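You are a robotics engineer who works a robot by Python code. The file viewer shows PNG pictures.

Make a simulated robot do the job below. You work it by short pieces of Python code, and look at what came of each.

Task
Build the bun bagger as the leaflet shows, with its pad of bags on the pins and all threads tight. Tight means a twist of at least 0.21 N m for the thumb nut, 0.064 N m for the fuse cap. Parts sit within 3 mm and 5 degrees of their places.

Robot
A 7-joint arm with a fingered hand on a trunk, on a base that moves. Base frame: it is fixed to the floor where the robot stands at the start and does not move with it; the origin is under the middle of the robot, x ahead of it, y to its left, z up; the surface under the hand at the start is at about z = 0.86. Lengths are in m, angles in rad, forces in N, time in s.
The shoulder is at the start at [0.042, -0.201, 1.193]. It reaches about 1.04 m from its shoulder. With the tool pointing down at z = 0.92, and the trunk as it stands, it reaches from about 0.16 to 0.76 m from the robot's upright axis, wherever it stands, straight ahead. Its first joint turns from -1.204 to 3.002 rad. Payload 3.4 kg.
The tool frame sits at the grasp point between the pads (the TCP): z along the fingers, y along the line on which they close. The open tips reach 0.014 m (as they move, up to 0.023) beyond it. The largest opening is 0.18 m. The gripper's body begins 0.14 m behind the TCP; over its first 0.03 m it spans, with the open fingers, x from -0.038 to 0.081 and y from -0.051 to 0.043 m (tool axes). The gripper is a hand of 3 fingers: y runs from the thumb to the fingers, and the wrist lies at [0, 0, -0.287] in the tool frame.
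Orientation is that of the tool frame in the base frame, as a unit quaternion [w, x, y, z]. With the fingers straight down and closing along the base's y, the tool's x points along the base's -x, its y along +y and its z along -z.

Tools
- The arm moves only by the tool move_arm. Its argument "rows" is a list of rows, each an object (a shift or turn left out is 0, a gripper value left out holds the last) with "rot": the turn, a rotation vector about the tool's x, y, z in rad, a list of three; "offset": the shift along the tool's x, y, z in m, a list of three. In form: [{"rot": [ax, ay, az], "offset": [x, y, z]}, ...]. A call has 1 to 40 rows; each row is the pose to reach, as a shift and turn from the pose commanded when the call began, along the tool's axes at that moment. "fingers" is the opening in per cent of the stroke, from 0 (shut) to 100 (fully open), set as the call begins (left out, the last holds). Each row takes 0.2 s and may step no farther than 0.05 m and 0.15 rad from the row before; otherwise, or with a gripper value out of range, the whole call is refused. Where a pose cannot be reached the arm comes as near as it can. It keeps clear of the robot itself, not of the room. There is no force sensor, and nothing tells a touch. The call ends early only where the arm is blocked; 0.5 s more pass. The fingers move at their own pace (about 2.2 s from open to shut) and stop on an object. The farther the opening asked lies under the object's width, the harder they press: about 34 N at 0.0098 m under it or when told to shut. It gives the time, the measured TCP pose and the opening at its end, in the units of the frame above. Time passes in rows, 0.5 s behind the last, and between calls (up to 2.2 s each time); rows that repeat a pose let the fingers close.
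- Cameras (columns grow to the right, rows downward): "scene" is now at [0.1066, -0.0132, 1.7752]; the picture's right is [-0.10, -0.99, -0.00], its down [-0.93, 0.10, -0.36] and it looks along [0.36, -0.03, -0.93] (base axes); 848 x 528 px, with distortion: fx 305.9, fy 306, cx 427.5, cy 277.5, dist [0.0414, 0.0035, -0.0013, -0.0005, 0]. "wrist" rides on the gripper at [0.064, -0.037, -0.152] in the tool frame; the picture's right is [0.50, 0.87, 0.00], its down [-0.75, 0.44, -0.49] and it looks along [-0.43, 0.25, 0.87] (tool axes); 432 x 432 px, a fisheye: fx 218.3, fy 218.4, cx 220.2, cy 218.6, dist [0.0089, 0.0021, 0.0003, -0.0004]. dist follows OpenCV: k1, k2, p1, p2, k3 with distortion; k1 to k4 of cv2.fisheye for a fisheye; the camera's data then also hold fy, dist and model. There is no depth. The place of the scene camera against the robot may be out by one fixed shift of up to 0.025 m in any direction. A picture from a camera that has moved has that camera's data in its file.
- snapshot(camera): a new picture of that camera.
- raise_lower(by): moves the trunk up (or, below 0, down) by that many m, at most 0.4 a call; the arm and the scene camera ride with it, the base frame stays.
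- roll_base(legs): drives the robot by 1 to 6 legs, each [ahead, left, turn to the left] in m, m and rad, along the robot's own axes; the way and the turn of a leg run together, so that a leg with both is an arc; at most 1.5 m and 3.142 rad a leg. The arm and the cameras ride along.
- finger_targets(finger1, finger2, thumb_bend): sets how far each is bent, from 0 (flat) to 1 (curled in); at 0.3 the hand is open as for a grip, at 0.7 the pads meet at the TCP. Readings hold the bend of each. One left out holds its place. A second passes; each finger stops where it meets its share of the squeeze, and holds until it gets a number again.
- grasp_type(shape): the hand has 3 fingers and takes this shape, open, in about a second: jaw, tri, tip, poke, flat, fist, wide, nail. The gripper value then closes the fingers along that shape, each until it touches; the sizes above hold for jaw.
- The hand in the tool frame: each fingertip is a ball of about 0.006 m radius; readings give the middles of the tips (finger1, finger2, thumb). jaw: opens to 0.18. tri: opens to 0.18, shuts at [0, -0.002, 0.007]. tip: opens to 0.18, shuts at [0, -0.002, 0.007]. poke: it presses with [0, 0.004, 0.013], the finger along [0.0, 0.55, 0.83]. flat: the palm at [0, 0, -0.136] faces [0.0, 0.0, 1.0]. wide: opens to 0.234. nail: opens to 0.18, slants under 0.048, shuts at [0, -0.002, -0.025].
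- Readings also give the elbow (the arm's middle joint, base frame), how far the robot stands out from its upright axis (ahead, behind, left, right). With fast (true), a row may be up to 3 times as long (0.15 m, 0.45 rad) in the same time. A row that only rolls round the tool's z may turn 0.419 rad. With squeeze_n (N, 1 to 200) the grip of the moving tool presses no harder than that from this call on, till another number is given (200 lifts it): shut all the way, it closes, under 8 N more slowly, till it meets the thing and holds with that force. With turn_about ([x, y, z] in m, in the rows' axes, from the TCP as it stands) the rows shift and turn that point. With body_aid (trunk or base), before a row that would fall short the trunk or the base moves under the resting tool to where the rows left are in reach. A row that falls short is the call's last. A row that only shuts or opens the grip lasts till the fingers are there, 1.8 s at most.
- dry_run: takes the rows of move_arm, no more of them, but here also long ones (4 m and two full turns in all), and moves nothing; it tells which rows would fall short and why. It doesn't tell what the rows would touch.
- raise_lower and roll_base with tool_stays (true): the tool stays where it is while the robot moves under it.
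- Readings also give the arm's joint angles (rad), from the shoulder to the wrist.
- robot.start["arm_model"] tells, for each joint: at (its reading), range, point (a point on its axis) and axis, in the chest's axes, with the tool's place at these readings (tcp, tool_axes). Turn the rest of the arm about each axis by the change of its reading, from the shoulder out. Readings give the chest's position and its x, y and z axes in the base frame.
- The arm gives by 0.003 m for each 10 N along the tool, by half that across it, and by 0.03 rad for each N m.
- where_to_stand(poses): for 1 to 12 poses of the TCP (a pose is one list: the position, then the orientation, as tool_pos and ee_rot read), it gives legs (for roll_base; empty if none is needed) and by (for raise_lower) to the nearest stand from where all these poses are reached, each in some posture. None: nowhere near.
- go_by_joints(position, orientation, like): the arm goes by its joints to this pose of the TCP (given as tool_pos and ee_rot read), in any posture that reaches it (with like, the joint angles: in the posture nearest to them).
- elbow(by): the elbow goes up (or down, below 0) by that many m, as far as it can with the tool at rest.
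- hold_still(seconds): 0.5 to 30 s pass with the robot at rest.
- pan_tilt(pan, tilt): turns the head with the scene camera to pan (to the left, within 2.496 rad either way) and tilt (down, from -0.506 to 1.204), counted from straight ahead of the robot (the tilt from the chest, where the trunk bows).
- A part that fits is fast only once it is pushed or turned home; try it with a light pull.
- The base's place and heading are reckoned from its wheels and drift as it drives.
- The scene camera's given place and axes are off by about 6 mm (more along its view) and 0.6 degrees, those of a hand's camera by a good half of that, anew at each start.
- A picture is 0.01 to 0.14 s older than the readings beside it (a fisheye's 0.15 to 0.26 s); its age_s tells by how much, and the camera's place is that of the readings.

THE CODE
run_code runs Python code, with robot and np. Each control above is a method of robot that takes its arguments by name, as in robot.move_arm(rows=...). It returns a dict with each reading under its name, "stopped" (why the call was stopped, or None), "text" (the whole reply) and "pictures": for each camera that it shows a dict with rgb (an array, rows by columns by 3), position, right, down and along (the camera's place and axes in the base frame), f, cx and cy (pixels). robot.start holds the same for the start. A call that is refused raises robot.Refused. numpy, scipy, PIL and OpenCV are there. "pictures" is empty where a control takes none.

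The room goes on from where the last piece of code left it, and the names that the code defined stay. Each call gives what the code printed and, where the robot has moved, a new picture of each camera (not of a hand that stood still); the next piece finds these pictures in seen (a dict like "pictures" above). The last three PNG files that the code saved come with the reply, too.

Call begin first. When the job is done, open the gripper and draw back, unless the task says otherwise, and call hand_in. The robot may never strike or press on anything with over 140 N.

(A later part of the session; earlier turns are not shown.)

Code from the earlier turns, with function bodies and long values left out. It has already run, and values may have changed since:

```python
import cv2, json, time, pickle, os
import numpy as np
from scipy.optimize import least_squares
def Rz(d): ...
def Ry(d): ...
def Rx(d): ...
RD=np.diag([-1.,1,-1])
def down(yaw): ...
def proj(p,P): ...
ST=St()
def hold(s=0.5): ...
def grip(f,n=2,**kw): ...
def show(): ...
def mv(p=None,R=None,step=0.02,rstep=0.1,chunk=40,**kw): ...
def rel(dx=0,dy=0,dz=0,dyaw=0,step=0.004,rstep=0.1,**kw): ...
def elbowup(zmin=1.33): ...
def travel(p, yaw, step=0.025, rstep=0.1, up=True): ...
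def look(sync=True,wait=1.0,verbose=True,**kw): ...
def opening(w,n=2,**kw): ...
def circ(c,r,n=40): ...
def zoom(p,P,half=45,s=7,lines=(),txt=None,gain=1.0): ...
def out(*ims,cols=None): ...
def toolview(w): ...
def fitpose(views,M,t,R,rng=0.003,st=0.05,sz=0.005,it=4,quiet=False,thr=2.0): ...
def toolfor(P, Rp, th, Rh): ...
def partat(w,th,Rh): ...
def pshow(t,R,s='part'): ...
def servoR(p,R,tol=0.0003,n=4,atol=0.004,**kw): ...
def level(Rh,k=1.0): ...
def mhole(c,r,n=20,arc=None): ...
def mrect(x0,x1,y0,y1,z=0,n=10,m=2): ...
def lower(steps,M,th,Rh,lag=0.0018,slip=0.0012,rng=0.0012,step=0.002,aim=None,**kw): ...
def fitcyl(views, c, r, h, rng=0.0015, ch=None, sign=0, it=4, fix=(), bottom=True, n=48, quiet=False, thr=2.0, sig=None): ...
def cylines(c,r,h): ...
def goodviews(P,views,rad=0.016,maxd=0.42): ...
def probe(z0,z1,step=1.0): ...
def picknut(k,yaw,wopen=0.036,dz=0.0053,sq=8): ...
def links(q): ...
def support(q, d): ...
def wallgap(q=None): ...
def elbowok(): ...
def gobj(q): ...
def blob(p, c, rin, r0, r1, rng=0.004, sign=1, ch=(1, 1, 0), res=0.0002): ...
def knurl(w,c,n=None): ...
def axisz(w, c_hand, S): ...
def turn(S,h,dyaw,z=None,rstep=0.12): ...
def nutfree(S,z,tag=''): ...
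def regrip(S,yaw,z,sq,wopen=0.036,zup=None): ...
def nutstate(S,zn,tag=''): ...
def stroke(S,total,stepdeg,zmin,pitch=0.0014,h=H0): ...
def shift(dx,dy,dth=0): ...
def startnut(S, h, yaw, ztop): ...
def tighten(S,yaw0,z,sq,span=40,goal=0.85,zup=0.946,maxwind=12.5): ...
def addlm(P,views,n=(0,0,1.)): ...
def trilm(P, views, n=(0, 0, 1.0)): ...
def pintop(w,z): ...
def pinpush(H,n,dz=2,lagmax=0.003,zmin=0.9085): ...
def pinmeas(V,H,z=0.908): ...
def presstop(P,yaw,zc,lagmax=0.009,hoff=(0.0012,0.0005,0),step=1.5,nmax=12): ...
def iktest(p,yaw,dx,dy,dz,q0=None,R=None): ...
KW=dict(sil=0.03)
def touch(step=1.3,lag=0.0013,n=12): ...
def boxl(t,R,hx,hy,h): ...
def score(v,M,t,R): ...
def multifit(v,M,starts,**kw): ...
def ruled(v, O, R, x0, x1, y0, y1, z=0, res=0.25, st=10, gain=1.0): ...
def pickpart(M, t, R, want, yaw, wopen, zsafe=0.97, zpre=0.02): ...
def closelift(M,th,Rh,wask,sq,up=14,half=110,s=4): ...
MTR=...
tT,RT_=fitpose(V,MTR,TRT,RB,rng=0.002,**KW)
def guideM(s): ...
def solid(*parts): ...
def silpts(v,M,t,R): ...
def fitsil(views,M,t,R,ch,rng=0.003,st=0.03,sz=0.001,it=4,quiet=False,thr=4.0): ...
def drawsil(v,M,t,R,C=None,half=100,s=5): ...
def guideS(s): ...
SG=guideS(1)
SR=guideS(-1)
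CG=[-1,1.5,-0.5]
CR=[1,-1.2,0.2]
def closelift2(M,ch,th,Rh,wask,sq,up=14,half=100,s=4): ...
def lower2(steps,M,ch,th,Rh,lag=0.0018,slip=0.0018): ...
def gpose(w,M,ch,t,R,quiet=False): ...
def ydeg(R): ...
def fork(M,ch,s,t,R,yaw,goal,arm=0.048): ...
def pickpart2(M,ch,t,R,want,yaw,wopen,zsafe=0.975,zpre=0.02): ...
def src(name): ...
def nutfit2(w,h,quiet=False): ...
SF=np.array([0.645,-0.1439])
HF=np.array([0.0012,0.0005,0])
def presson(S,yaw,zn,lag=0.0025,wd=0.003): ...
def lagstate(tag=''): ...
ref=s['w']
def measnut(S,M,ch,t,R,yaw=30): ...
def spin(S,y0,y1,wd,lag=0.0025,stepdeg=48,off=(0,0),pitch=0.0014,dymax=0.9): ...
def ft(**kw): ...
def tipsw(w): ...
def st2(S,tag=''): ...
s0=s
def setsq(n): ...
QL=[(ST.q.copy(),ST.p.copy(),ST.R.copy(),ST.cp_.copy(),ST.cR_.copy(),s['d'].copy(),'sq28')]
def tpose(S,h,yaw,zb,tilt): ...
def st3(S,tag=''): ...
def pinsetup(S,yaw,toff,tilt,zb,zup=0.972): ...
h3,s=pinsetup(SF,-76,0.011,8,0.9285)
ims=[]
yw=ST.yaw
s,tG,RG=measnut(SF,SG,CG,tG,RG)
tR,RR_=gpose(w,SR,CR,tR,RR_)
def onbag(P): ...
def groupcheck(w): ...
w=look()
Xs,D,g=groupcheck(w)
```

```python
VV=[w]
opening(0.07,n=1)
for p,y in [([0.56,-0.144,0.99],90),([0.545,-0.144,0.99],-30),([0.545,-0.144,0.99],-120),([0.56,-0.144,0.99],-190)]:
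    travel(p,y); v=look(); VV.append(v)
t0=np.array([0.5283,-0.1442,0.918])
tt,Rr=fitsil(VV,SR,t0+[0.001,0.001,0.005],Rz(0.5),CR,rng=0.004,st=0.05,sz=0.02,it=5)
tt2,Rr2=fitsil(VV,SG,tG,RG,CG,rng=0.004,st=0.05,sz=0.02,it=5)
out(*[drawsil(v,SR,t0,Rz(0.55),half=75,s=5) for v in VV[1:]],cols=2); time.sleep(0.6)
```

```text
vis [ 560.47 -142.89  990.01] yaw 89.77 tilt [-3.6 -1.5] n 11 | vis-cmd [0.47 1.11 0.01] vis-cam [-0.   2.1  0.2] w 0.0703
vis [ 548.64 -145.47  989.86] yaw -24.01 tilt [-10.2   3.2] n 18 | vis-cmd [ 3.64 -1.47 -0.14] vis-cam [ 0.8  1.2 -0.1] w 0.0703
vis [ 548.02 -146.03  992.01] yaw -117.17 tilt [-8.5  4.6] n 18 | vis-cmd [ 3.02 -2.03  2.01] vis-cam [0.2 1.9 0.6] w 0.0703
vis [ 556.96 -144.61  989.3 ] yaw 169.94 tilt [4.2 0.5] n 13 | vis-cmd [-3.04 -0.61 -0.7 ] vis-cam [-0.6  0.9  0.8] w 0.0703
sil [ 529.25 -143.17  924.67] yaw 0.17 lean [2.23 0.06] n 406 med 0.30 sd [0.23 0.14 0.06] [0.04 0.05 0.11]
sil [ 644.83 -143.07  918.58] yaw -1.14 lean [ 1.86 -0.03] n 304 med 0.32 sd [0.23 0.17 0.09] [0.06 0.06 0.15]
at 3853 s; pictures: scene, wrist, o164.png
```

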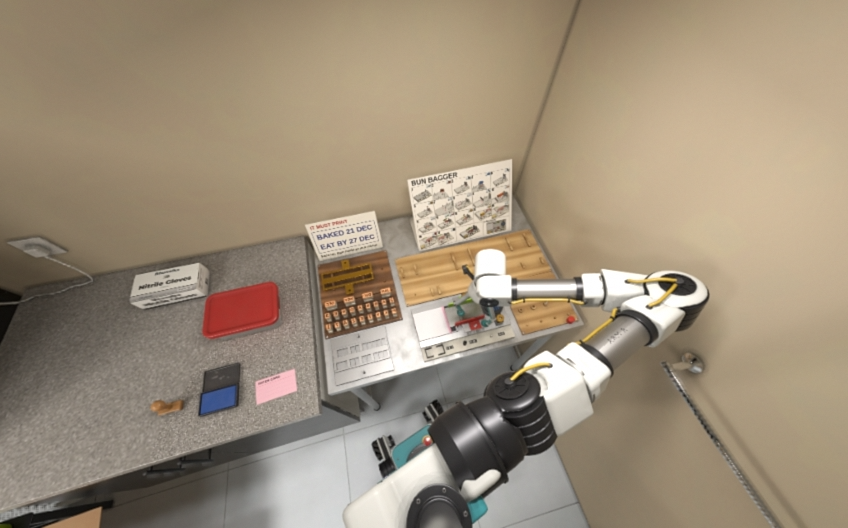

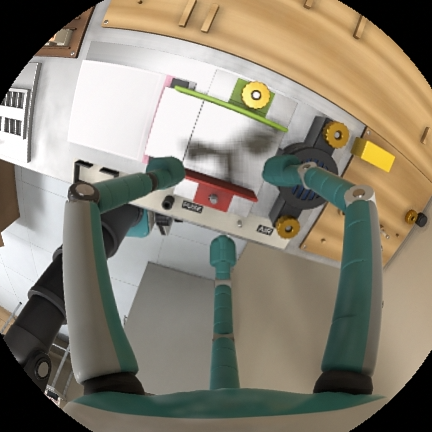

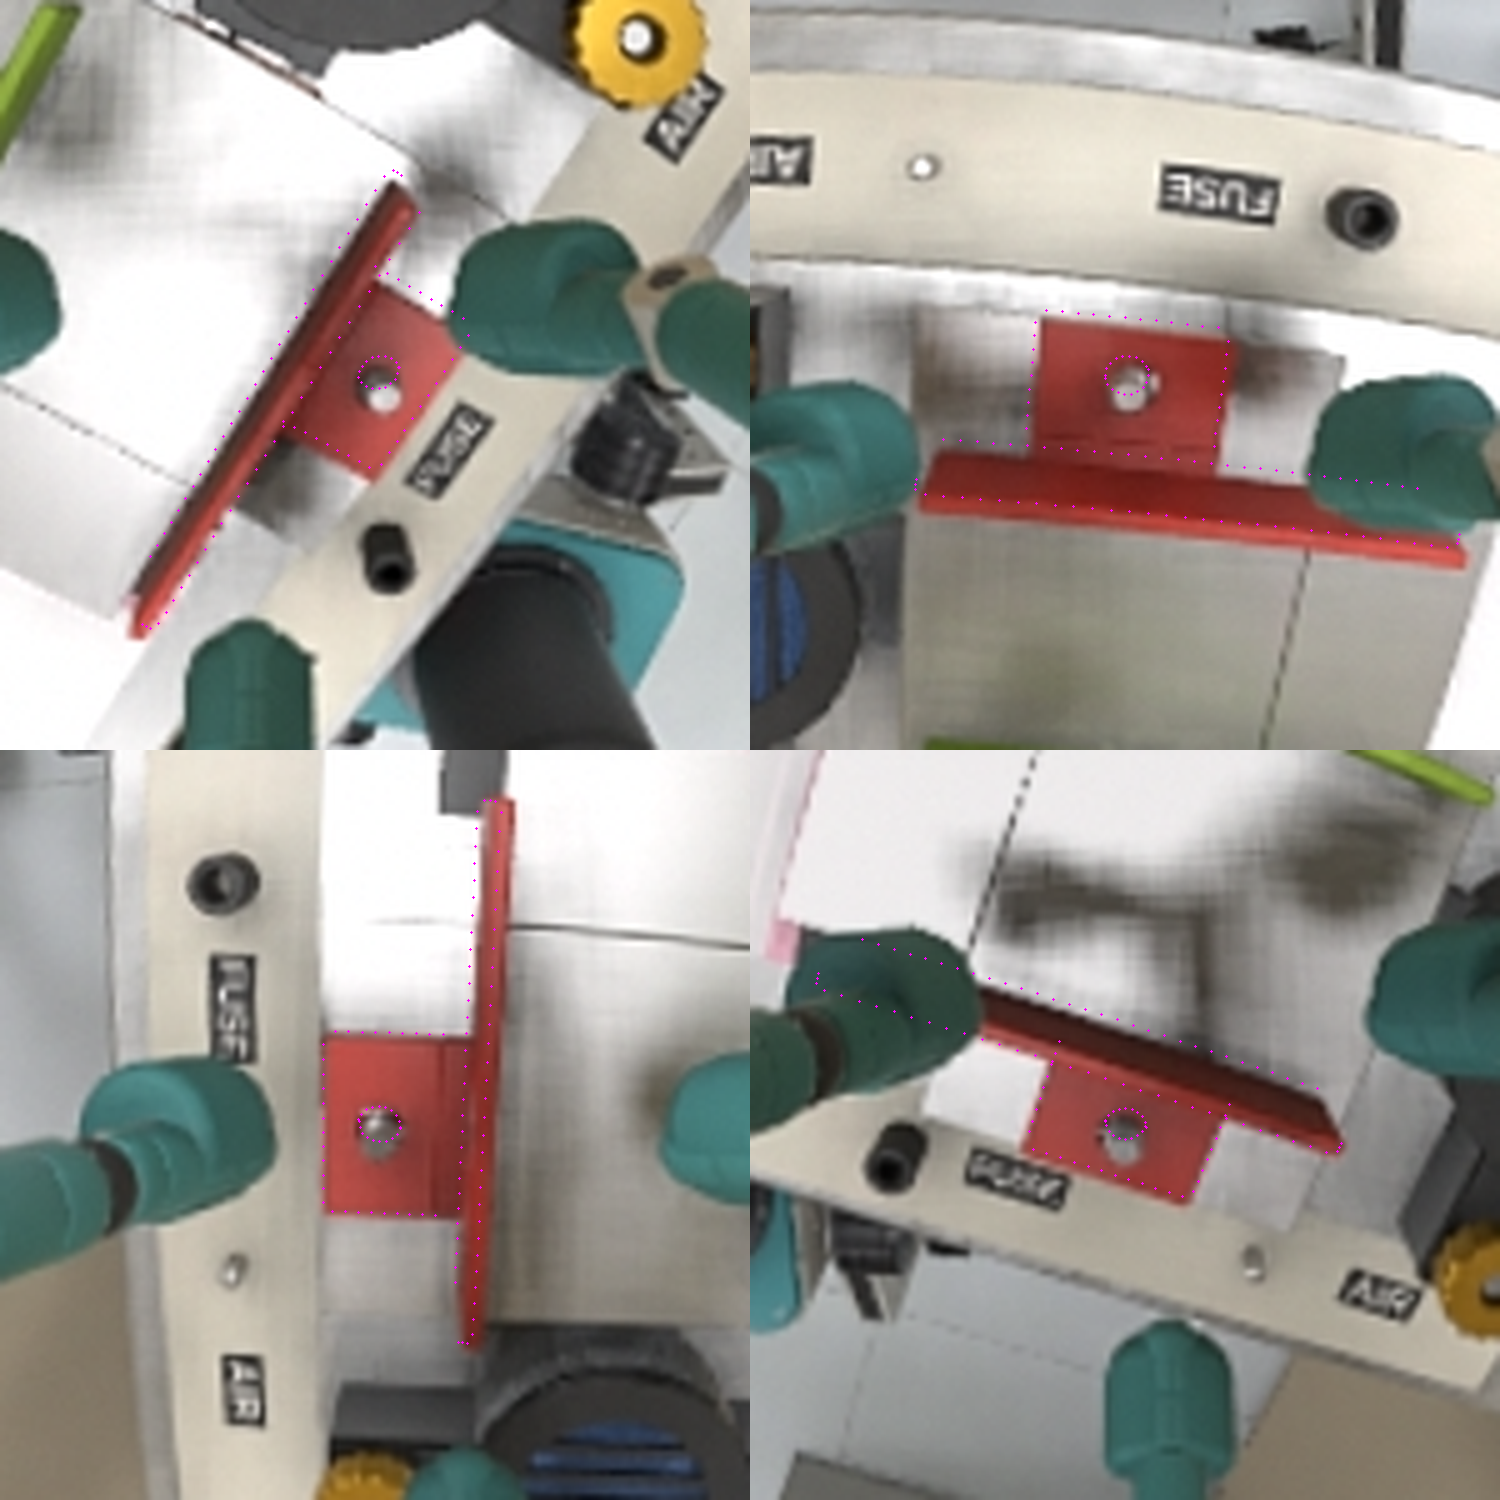

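```python
names=[k for k,v in globals().items() if k[0]=='M' and isinstance(v,tuple) and len(k)<8]; print(names)
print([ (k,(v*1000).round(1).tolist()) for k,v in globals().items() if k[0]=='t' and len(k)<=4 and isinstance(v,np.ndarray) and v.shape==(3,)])
print(KW)
out(*[zoom(v,[0.575,-0.19,0.915],half=70,s=5,gain=0.9) for v in VV[:4]],cols=2); time.sleep(0.6)
```

```text
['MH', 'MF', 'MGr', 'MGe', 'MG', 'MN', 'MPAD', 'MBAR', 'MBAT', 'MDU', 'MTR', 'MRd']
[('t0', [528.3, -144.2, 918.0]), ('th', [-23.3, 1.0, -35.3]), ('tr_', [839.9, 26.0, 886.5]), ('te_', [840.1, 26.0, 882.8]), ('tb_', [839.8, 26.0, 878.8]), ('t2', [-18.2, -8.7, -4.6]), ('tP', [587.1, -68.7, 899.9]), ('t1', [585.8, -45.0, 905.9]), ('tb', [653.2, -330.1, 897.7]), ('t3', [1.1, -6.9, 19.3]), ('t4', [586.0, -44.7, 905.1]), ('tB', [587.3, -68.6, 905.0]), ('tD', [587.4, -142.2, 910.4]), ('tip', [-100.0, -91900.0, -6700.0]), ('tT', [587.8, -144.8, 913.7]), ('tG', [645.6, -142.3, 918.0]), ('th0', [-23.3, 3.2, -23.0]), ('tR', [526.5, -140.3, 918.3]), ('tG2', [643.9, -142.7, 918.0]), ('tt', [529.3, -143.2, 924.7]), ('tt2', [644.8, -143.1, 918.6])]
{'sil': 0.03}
at 3853 s; pictures: o165.png
```

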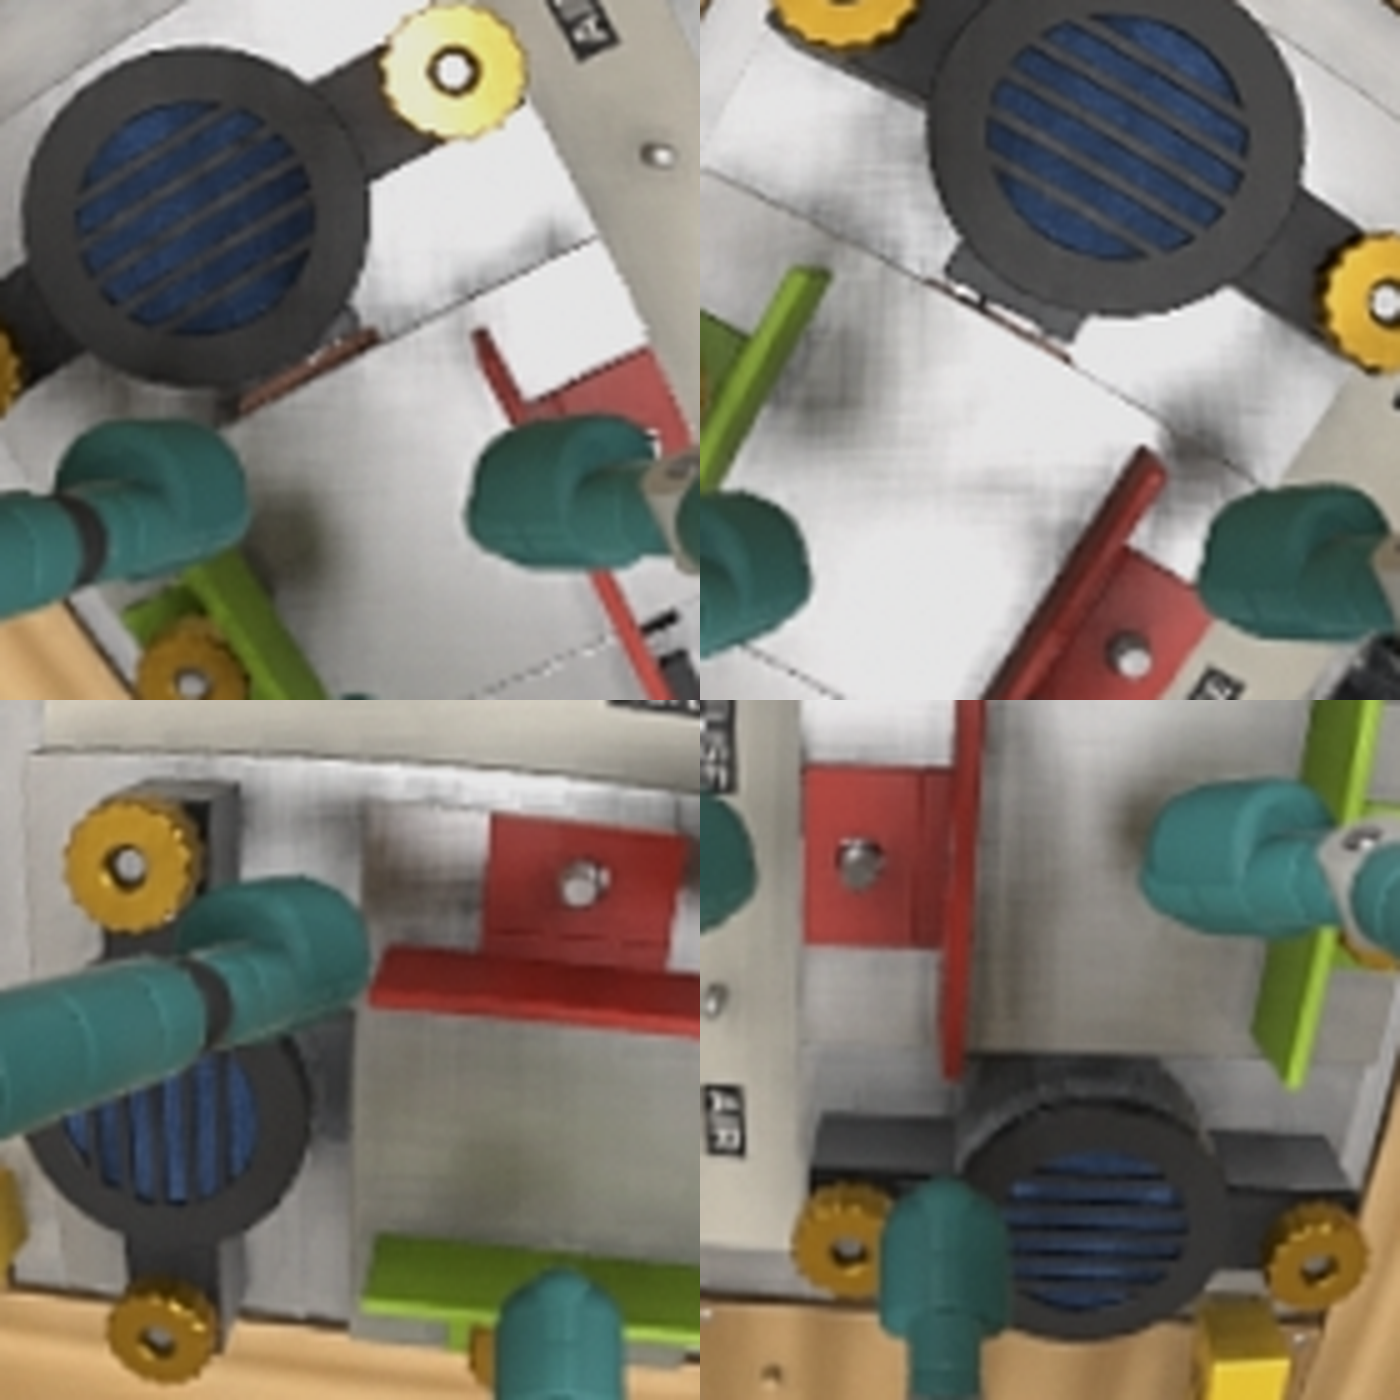

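View /workdir/panel10.png

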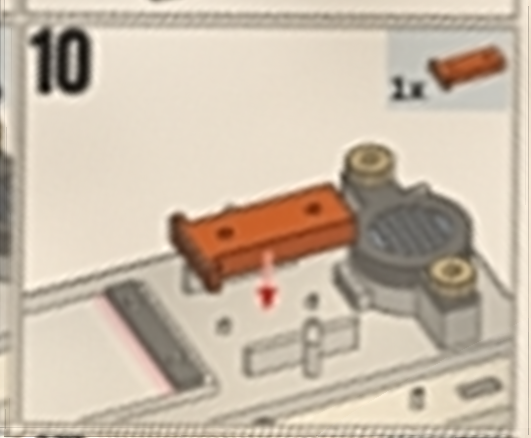

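View /workdir/panel11.png

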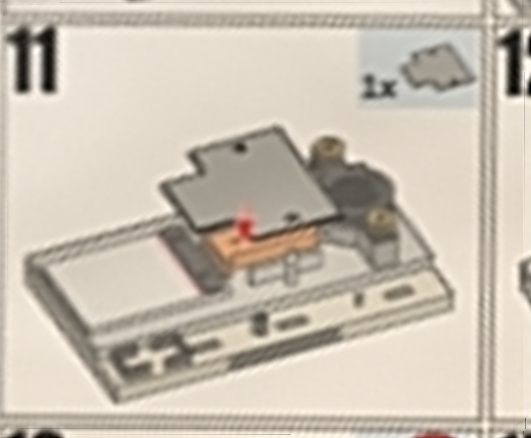

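```python
for nm,v in [('ref',ref),('s0',s0['w']),('loaded',QL[1][9]),('after1',QL[2][9]),('now',VV[2])]:
    best=[]
    for z in np.arange(0.917,0.927,0.002):
        try:
            t_,R_=fitsil(v,SR,np.array([0.5288,-0.1438,z]),Rz(0.4)@Ry((z-0.918)*400),CR,rng=0.002,st=0.002,sz=0.0001,quiet=True,it=3); best.append('%.0f:(%.1f %.1f)'%(z*1000,t_[0]*1000,t_[1]*1000))
        except Exception as e: pass
    print(nm,(v['position']*1000).round(),best)
tT2,RT2=fitpose(VV,MTR,tT+[0,0,0.003],Rz(0.5)@Ry(2.5),rng=0.003,st=0.05,sz=0.01,**KW)
```

```text
ref [ 611. -208. 1115.] ['917:(527.4 -143.5)', '919:(527.9 -144.1)', '921:(528.1 -144.1)', '923:(528.5 -144.1)', '925:(528.7 -144.3)', '927:(529.2 -144.7)']
s0 [ 598. -104. 1087.] ['917:(527.8 -144.7)', '919:(528.3 -144.2)', '921:(528.8 -143.7)', '923:(529.2 -142.9)', '925:(529.4 -143.6)', '927:(529.7 -143.5)']
loaded [ 606.  -96. 1089.] ['917:(527.6 -145.1)', '919:(527.8 -144.6)', '921:(528.5 -143.8)', '923:(529.0 -143.5)', '925:(529.4 -143.2)', '927:(529.6 -143.4)']
after1 [ 605.  -95. 1087.] ['917:(527.5 -145.3)', '919:(527.9 -144.6)', '921:(528.4 -144.0)', '923:(529.1 -143.7)', '925:(529.6 -143.4)', '927:(529.7 -143.3)']
now [ 480. -156. 1143.] ['917:(531.2 -142.7)', '919:(531.1 -142.9)', '921:(530.5 -142.9)', '923:(529.8 -143.1)', '925:(529.2 -143.2)', '927:(528.5 -143.3)']
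pose [ 587.53 -144.6   916.91] yaw -0.38 lean(deg) [3.34 0.09] n 238 med 0.24 sd [0.18 0.18 0.06] [0.08 0.08 0.16]
at 3853 s; pictures: none, as the robot has not moved
```

```python
travel([0.582,-0.144,0.975],90); opening(0.0,n=1,squeeze_n=8); hold(1.5); w=look()
w=servoR([0.582,-0.144,0.955],down(90),tol=0.0007,n=2,atol=0.03); mv([0.582,-0.144,0.935],step=0.004)
def redpose(w,t=None,R=None,z=0.9247):
    # the stud fixes x,y; fit the height
    best=None
    for z in np.arange(0.917,0.927,0.001):
        R0=Rz(0.3)@Ry((z-0.918)*400); t_,R_=fitsil(w,SR,np.array([0.5289,-0.1436,z]),R0,CR,rng=0.002,st=0.002,sz=0.0001,quiet=True,it=2); e=np.linalg.norm(t_[:2]-[0.5289,-0.1436])
        if best is None or e<best[0]: best=(e,z,t_,R_)
    return best
log=[]
for k in range(8):
    rel(dz=-1.5,step=0.002); w=look(sync=False,verbose=False,wait=0.7); L=w['tp'][2]-ST.cp_[2]; log.append((round(float(w['tp'][2]*1000),1),round(float(L*1000),1),w['nl']))
    if L>0.003 or ST.cp_[2]<0.9235: break
print(log); b=redpose(w); print('red z',b[1],b[2]*1000); ims=[drawsil(w,SR,t0,Rz(0.55),half=75,s=5)]
rel(dz=14,step=0.004); w=look(); b=redpose(w); print('red z',b[1],b[2]*1000); ims.append(drawsil(w,SR,t0,Rz(0.55),half=75,s=5))
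out(*ims); time.sleep(0.5)
```

```text
vis [ 581.52 -143.74  975.25] yaw 89.72 tilt [-2.   1.5] n 12 | vis-cmd [-0.48  0.26  0.25] vis-cam [0.5 1.9 0. ] w 0.0
servo 1 err [ 0.18 -0.26  0.82] ang [-1.7 -2.6  4.2] n 14
[(933.3, -0.2, 6), (932.1, 0.1, 10), (930.9, 0.4, 11), (930.5, 1.5, 10), (929.6, 2.1, 11), (928.3, 2.3, 8), (927.7, 3.2, 8)]
red z 0.92 [ 528.6593 -143.9058  919.9816]
vis [ 583.08 -144.08  938.9 ] yaw 89.76 tilt [-3.7  1.5] n 18 | vis-cmd [ 1.08 -0.08  0.4 ] vis-cam [ 0.2  1.9 -0.3] w 0.0
red z 0.924 [ 528.9846 -143.1448  923.9911]
at 3889 s; pictures: scene, wrist, o166.png
```

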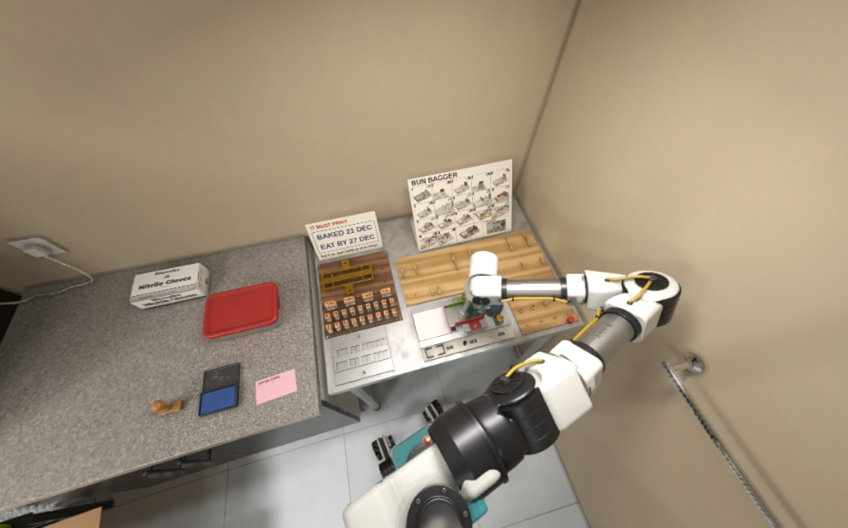

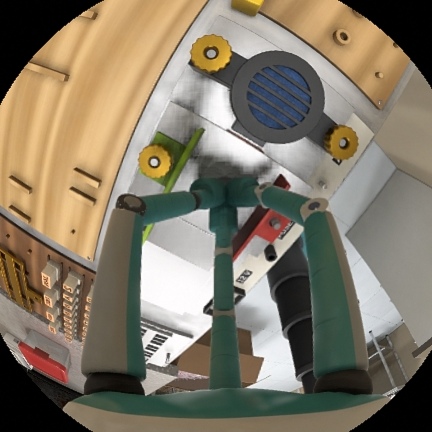

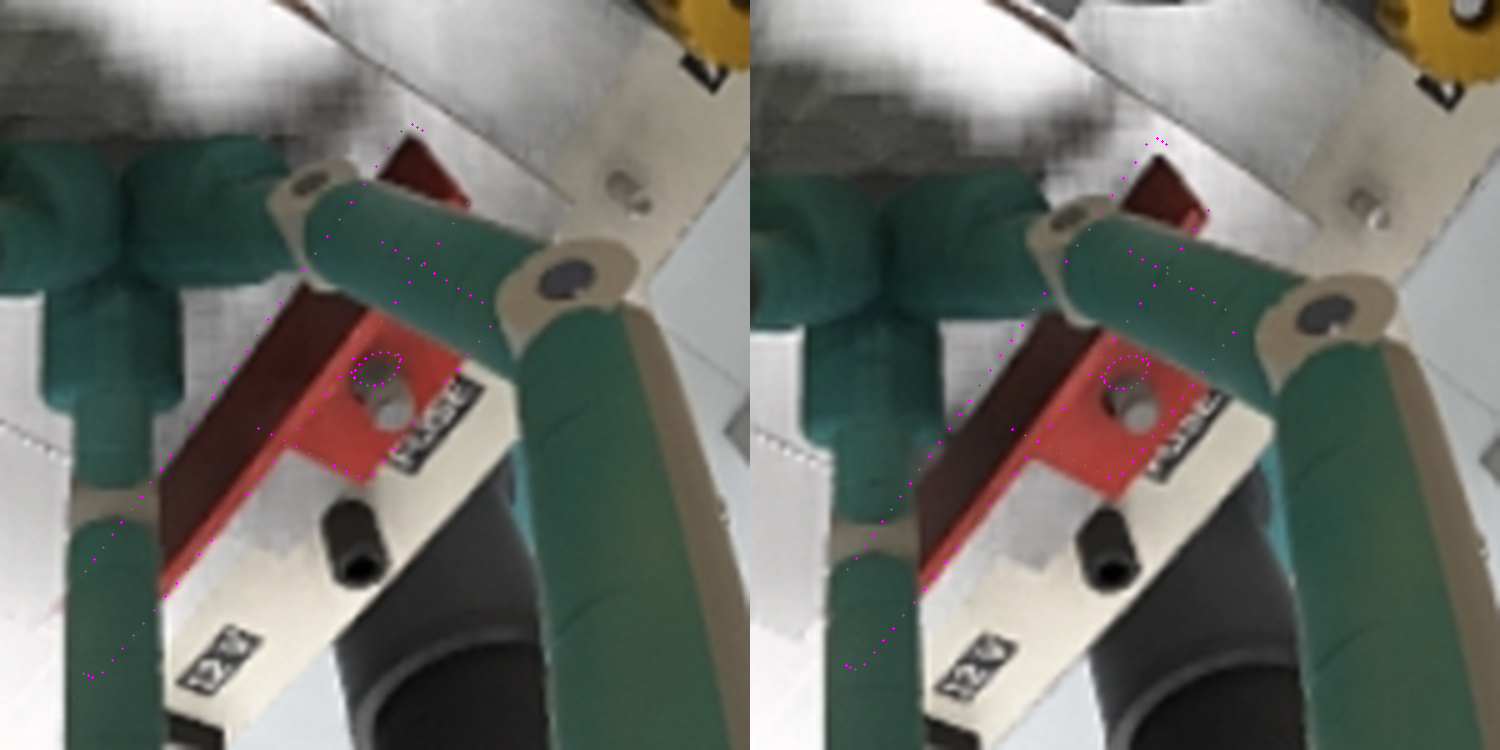

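```python
mv([0.582,-0.144,0.985],step=0.008); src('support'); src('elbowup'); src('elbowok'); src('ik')
for yaw in (-47,-167,73):
    for tl in (0,6,10):
        R=Rx(-tl)@down(yaw); q0=ST.q.copy(); q0[6]=-np.radians(yaw+60)
        q,e,el,g=iktest([0.6073,-0.5005,0.886],yaw,0,0,0,q0=q0,R=R); print(yaw,tl,'lean',(-R[:2,2]).round(2),q.round(2),np.round(e,4),el.round(3),g)
```

```text
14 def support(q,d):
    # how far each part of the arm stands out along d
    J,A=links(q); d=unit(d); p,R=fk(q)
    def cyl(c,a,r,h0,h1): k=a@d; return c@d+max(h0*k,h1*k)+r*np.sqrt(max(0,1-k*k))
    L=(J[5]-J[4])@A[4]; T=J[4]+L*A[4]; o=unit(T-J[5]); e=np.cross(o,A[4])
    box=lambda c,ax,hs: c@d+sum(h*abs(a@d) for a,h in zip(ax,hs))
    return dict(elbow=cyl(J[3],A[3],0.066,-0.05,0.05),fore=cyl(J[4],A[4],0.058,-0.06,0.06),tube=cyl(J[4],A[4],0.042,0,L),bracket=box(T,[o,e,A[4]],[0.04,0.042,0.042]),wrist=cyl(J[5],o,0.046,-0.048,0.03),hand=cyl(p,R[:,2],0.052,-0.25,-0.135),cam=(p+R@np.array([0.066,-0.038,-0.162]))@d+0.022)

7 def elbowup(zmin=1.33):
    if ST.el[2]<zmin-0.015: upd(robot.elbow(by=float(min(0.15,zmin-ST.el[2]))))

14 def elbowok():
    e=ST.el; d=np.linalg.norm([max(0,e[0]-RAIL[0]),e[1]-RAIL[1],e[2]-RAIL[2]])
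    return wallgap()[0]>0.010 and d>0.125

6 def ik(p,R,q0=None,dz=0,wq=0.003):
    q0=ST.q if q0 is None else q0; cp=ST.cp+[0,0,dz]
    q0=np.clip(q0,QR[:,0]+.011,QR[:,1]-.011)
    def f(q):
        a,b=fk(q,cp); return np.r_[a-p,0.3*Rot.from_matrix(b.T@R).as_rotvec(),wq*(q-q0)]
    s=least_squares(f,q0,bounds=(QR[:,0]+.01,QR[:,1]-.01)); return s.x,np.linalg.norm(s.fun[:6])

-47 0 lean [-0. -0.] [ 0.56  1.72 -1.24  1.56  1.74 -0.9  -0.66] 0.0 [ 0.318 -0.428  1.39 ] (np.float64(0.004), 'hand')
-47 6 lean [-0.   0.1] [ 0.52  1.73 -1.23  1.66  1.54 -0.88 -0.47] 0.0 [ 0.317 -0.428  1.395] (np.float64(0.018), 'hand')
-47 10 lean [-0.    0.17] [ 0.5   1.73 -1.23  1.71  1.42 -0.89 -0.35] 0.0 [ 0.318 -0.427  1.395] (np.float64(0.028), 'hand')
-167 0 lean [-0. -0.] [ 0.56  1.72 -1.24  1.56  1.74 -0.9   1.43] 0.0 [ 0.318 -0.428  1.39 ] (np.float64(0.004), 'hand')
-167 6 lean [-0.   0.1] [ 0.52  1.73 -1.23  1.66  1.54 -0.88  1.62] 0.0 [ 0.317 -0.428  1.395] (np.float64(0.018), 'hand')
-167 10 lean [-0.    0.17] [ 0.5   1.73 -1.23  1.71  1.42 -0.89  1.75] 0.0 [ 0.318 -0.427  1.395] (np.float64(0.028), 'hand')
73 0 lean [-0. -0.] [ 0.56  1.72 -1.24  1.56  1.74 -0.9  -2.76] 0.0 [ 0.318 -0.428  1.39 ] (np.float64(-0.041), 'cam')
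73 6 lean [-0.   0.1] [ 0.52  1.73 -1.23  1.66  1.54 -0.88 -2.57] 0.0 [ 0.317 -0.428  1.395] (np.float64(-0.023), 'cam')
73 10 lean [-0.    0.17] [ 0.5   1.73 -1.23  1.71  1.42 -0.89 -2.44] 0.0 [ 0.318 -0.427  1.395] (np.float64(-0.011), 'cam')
at 3891 s; pictures: scene, wrist
```

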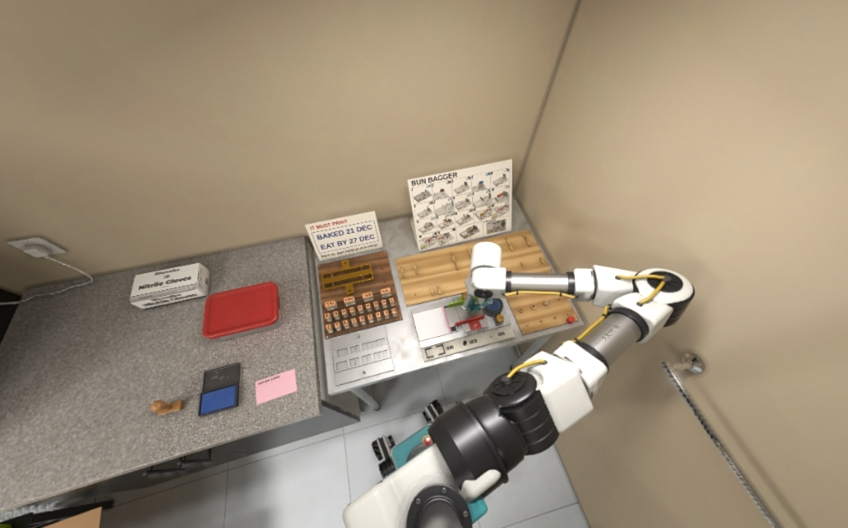

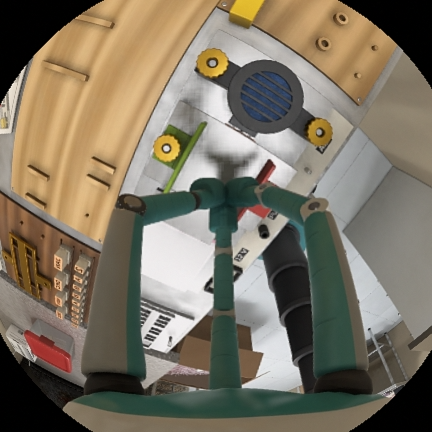

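```python
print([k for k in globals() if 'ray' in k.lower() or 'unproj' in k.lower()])
def planehit(t,uv,th):
    n=np.array([-np.sin(np.radians(th)),np.cos(np.radians(th)),0]); e=np.array([np.cos(np.radians(th)),np.sin(np.radians(th)),0])
    s=least_squares(lambda x:proj(t,HF+x[0]*e+[0,0,x[1]])-uv,[0.05,0.04],x_scale=1e-3); return (s.x*1000).round(1)
t=toolview(w)
for nm,uv,th in [('f1 knuckle',(315,206),150),('f1 outer',(329,205),150),('f1 dist joint',(260,188),150),('th knuckle',(128,203),270),('th outer',(116,203),270),('f1 base',(345,380),150),('f1 base outer',(372,378),150),('f1 mid outer',(356,280),150)]: print(nm,planehit(t,np.array(uv,float),th))
t=toolview(ref); print(ref['w'])
for nm,uv,th in [('f1 knuckle',(342,197),150),('f1 outer',(355,196),150),('th outer',(86,192),270),('f1 mid outer',(371,280),150)]: print(nm,planehit(t,np.array(uv,float),th))
out(cv2.resize(np.asarray(w['rgb']),None,fx=2,fy=2),cv2.resize(np.asarray(ref['rgb']),None,fx=2,fy=2)); time.sleep(0.5)
```

```text
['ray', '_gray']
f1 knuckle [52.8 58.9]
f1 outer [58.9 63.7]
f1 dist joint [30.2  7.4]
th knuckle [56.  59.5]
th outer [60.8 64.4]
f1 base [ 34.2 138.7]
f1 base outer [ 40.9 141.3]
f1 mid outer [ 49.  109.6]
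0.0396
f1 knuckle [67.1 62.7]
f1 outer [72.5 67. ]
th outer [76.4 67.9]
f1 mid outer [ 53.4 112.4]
at 3891 s; pictures: o167.png
```

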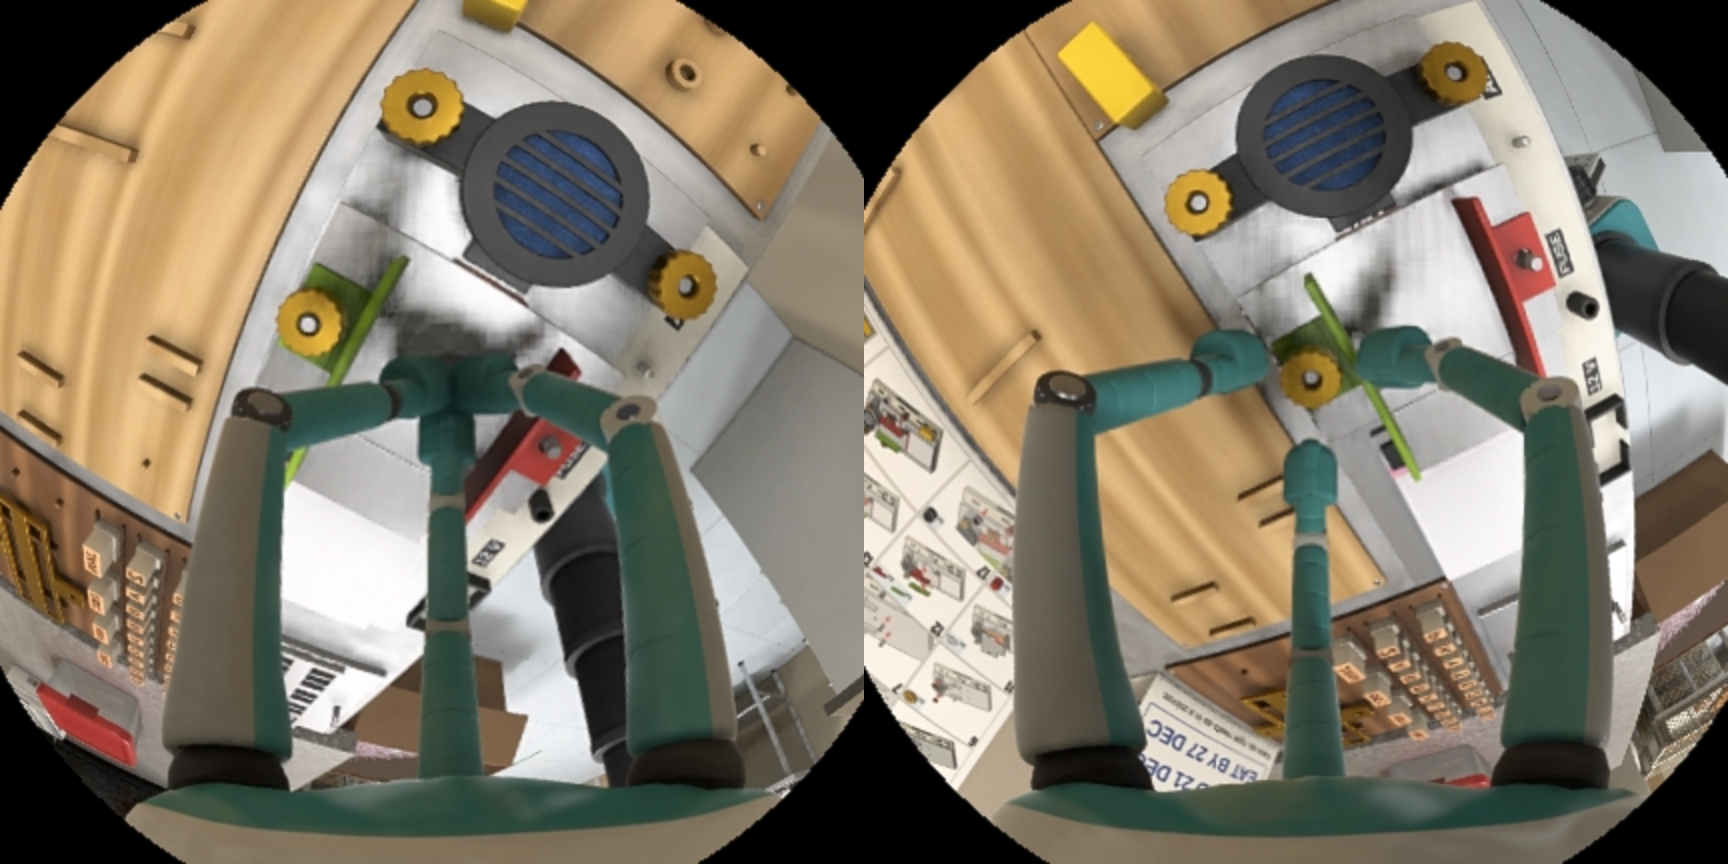

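```python
opening(0.06,n=1,squeeze_n=6); travel([0.60,-0.30,0.985],0); travel([0.607,-0.43,0.95],-50); elbowup(); show(); print(wallgap())
w=look(); c,r,hh=fitcyl(w,[0.6073,-0.5005,0.8811],0.013,0.0124,ch=[1,0,-2],sign=-1,fix='zh',rng=0.002); c2=blob(w,[0.6073,-0.5005,0.8811],0.005,0.0058,0.009,rng=0.003); print(c2)
KV=[w]
out(zoom(w,[0.61,-0.515,0.88],half=45,s=9,gain=1.3,lines=[circ(c2,0.013),circ(c2,0.0049),circ([0.615,-0.5345,0.885],0.013)])); time.sleep(0.5)
```

```text
p [ 608.  -430.2  950.7] yaw -49.9 z [ 0.002 -0.001 -1.   ] w 0.0597 q [ 0.65  1.84 -1.2   1.86  1.63 -1.   -0.37] elb [ 0.284 -0.424  1.432] trunk [-0.469, 0.073] t 3899.7
(np.float64(0.0492867853311566), 'elbow')
vis [ 607.38 -428.74  951.76] yaw -49.97 tilt [ 0.5 -2.3] n 11 | vis-cmd [0.38 1.26 1.76] vis-cam [0.6 0.1 0.9] w 0.0597
cyl [ 607.65 -500.36  881.1 ] d 24.37 h 12.40 n 21 med 0.19 sd [0.44 0.23 0.01 0.34 0.01]
[ 0.6091 -0.4983  0.8811]
at 3901 s; pictures: scene, wrist, o168.png
```

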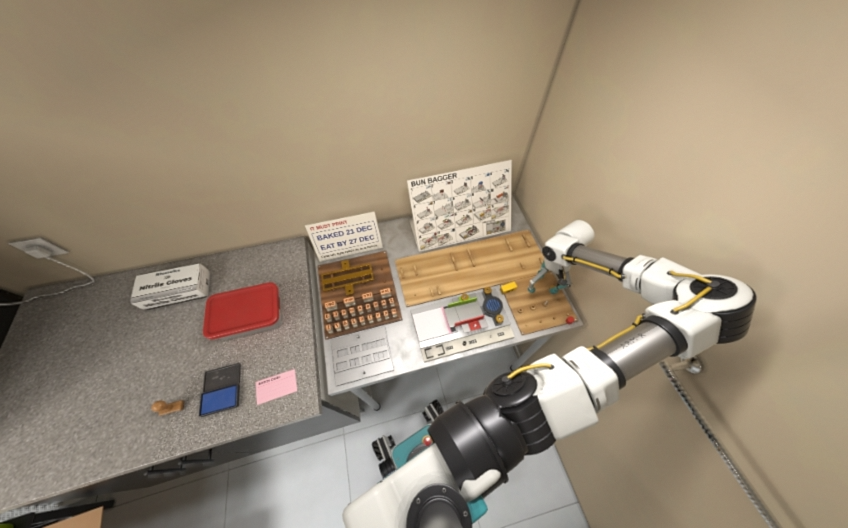

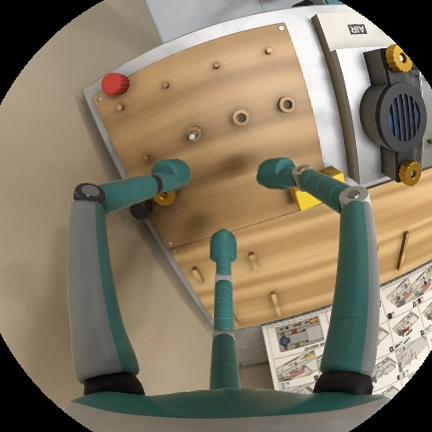

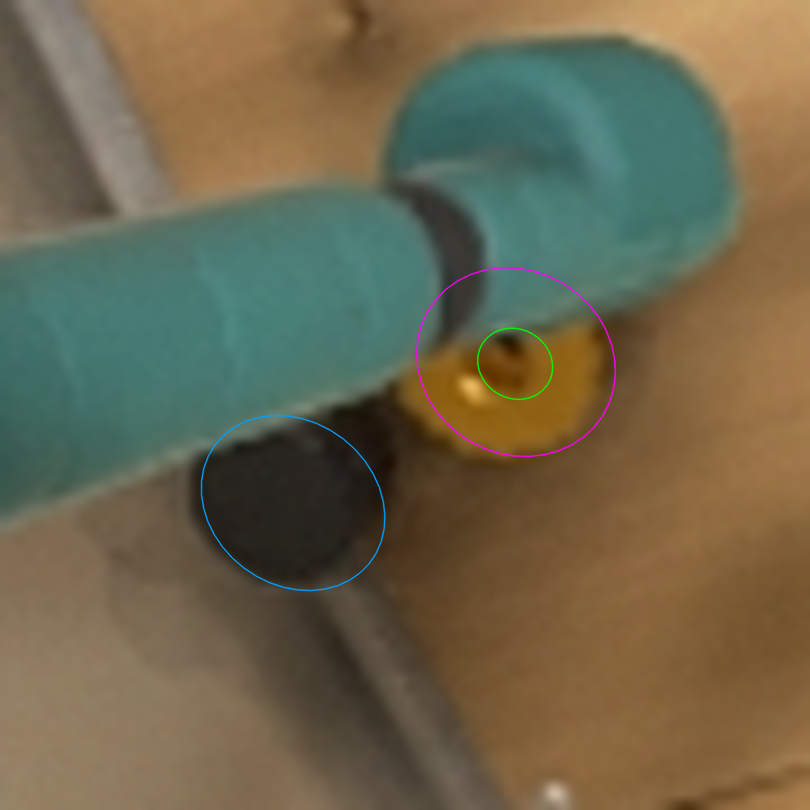

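```python
def lpose(P,yaw,zb,tl,h=HF):
    Rv=Rx(-tl)@Rz(yaw); return np.array([P[0],P[1],zb])-Rv@np.array([h[0],h[1],-0.007]),Rv@RD
opening(0.034,n=1); PC=np.array([0.6075,-0.5005])
mv(*lpose([0.6075,-0.47],-50,0.925,8),step=0.008); print(wallgap())
mv(*lpose(PC,-50,0.905,8),step=0.005); print(wallgap()); w=look(); KV.append(w)
c,r,hh=fitcyl(w,[PC[0],PC[1],0.8811],0.013,0.0124,ch=[1,0,-2],sign=-1,fix='zh',rng=0.002); c2=blob(w,[PC[0],PC[1],0.8811],0.005,0.0058,0.009,rng=0.003); print(c2)
out(zoom(w,[0.61,-0.51,0.88],half=60,s=7,gain=1.3,lines=[circ(c2,0.013),circ(c2,0.0049),circ([0.615,-0.5345,0.885],0.013)])); time.sleep(0.5)
```

```text
(np.float64(0.04970114293187422), 'elbow')
(np.float64(0.023859074428059568), 'hand')
vis [ 606.46 -498.69  912.08] yaw -49.86 tilt [   1.1 -138.8] n 4 | vis-cmd [0.11 0.25 0.23] vis-cam [ 0.7 -0.3  0.5] w 0.035
cyl [ 608.28 -501.    881.1 ] d 25.82 h 12.40 n 41 med 0.31 sd [0.11 0.14 0.01 0.09 0.01]
[ 0.6075 -0.5005  0.8811]
at 3907 s; pictures: scene, wrist, o169.png
```

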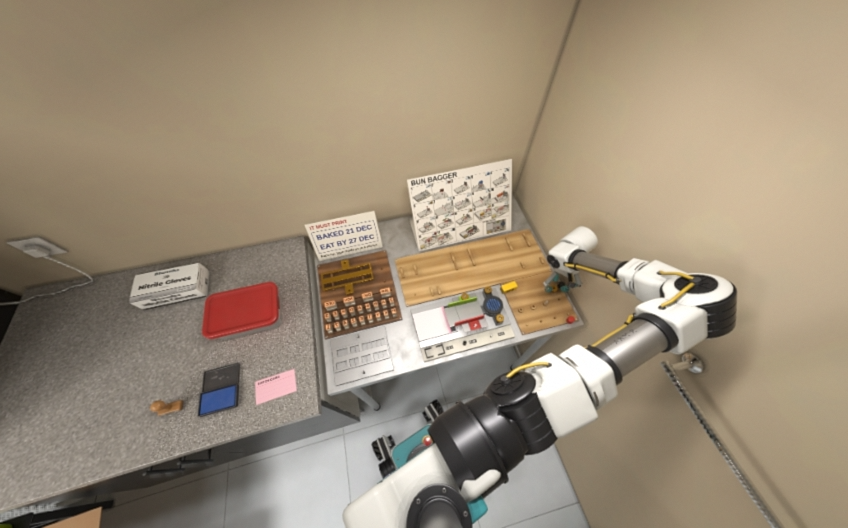

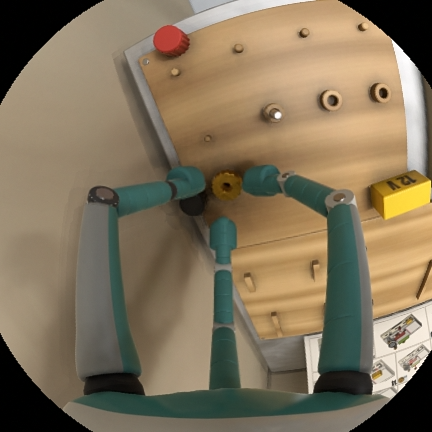

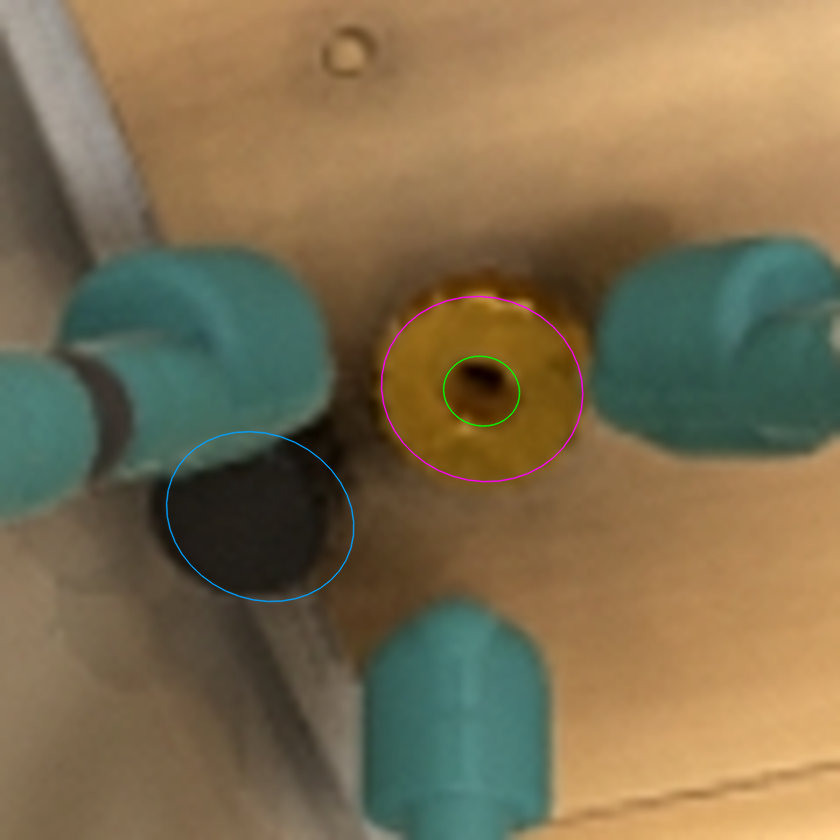

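```python
PC=np.array([0.6078,-0.5006]); ims=[]
for zb in (0.892,0.885,0.8795):
    mv(*lpose(PC,-50,zb,8),step=0.003); w=look(); KV.append(w)
print((tipsw(w)*1000).round(1).tolist(),wallgap()); ims.append(zoom(w,[0.61,-0.51,0.88],half=55,s=5,gain=1.4))
grip(0,n=1,squeeze_n=5); hold(1.5); w=look(); print((tipsw(w)*1000).round(1).tolist()); ims.append(zoom(w,[0.61,-0.51,0.88],half=55,s=5,gain=1.4))
if ST.w>0.018:
    rel(dy=10,dz=0.7,step=0.003); w=look(); ims.append(zoom(w,w['tp'],half=55,s=5,gain=1.4))
    if ST.w>0.018: rel(dy=50,step=0.005); w=look(); ims.append(zoom(w,w['tp'],half=55,s=5,gain=1.4))
out(*ims,cols=2); time.sleep(0.5)
```

```text
vis [ 607.24 -500.31  898.81] yaw -50.02 tilt [   0.2 -139.4] n 4 | vis-cmd [ 0.6  -1.27 -0.04] vis-cam [-1.3  1.4  0.5] w 0.035
vis [ 605.8  -498.83  891.75] yaw -49.93 tilt [   0.6 -138.9] n 4 | vis-cmd [-0.85  0.2  -0.1 ] vis-cam [-0.8  0.9  1.1] w 0.035
vis [ 606.4  -498.72  886.02] yaw -49.92 tilt [   0.4 -139.5] n 5 | vis-cmd [-0.25  0.32 -0.33] vis-cam [-0.8  1.   1.1] w 0.035
[[602.4, -477.4, 876.1], [629.3, -507.4, 879.3], [588.2, -515.3, 881.4]] (np.float64(0.023556414668640335), 'hand')
vis [ 606.45 -498.76  885.89] yaw -49.92 tilt [   0.4 -139.5] n 5 | vis-cmd [ 0.06 -0.04 -0.14] vis-cam [-0.9  1.   1.1] w 0.0252
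[[603.1, -481.5, 876.8], [623.0, -506.3, 880.0], [592.9, -510.2, 880.9]]
vis [ 605.81 -488.81  886.73] yaw -49.86 tilt [   0.6 -140.2] n 3 | vis-cmd [-0.64 -0.05  0.15] vis-cam [-0.1  1.1 -0.7] w 0.0252
vis [ 607.19 -439.33  886.26] yaw -49.84 tilt [  -0.8 -140.3] n 6 | vis-cmd [ 1.38 -0.52 -0.47] vis-cam [-0.6  0.6  1.8] w 0.0249
at 3922 s; pictures: scene, wrist, o170.png
```

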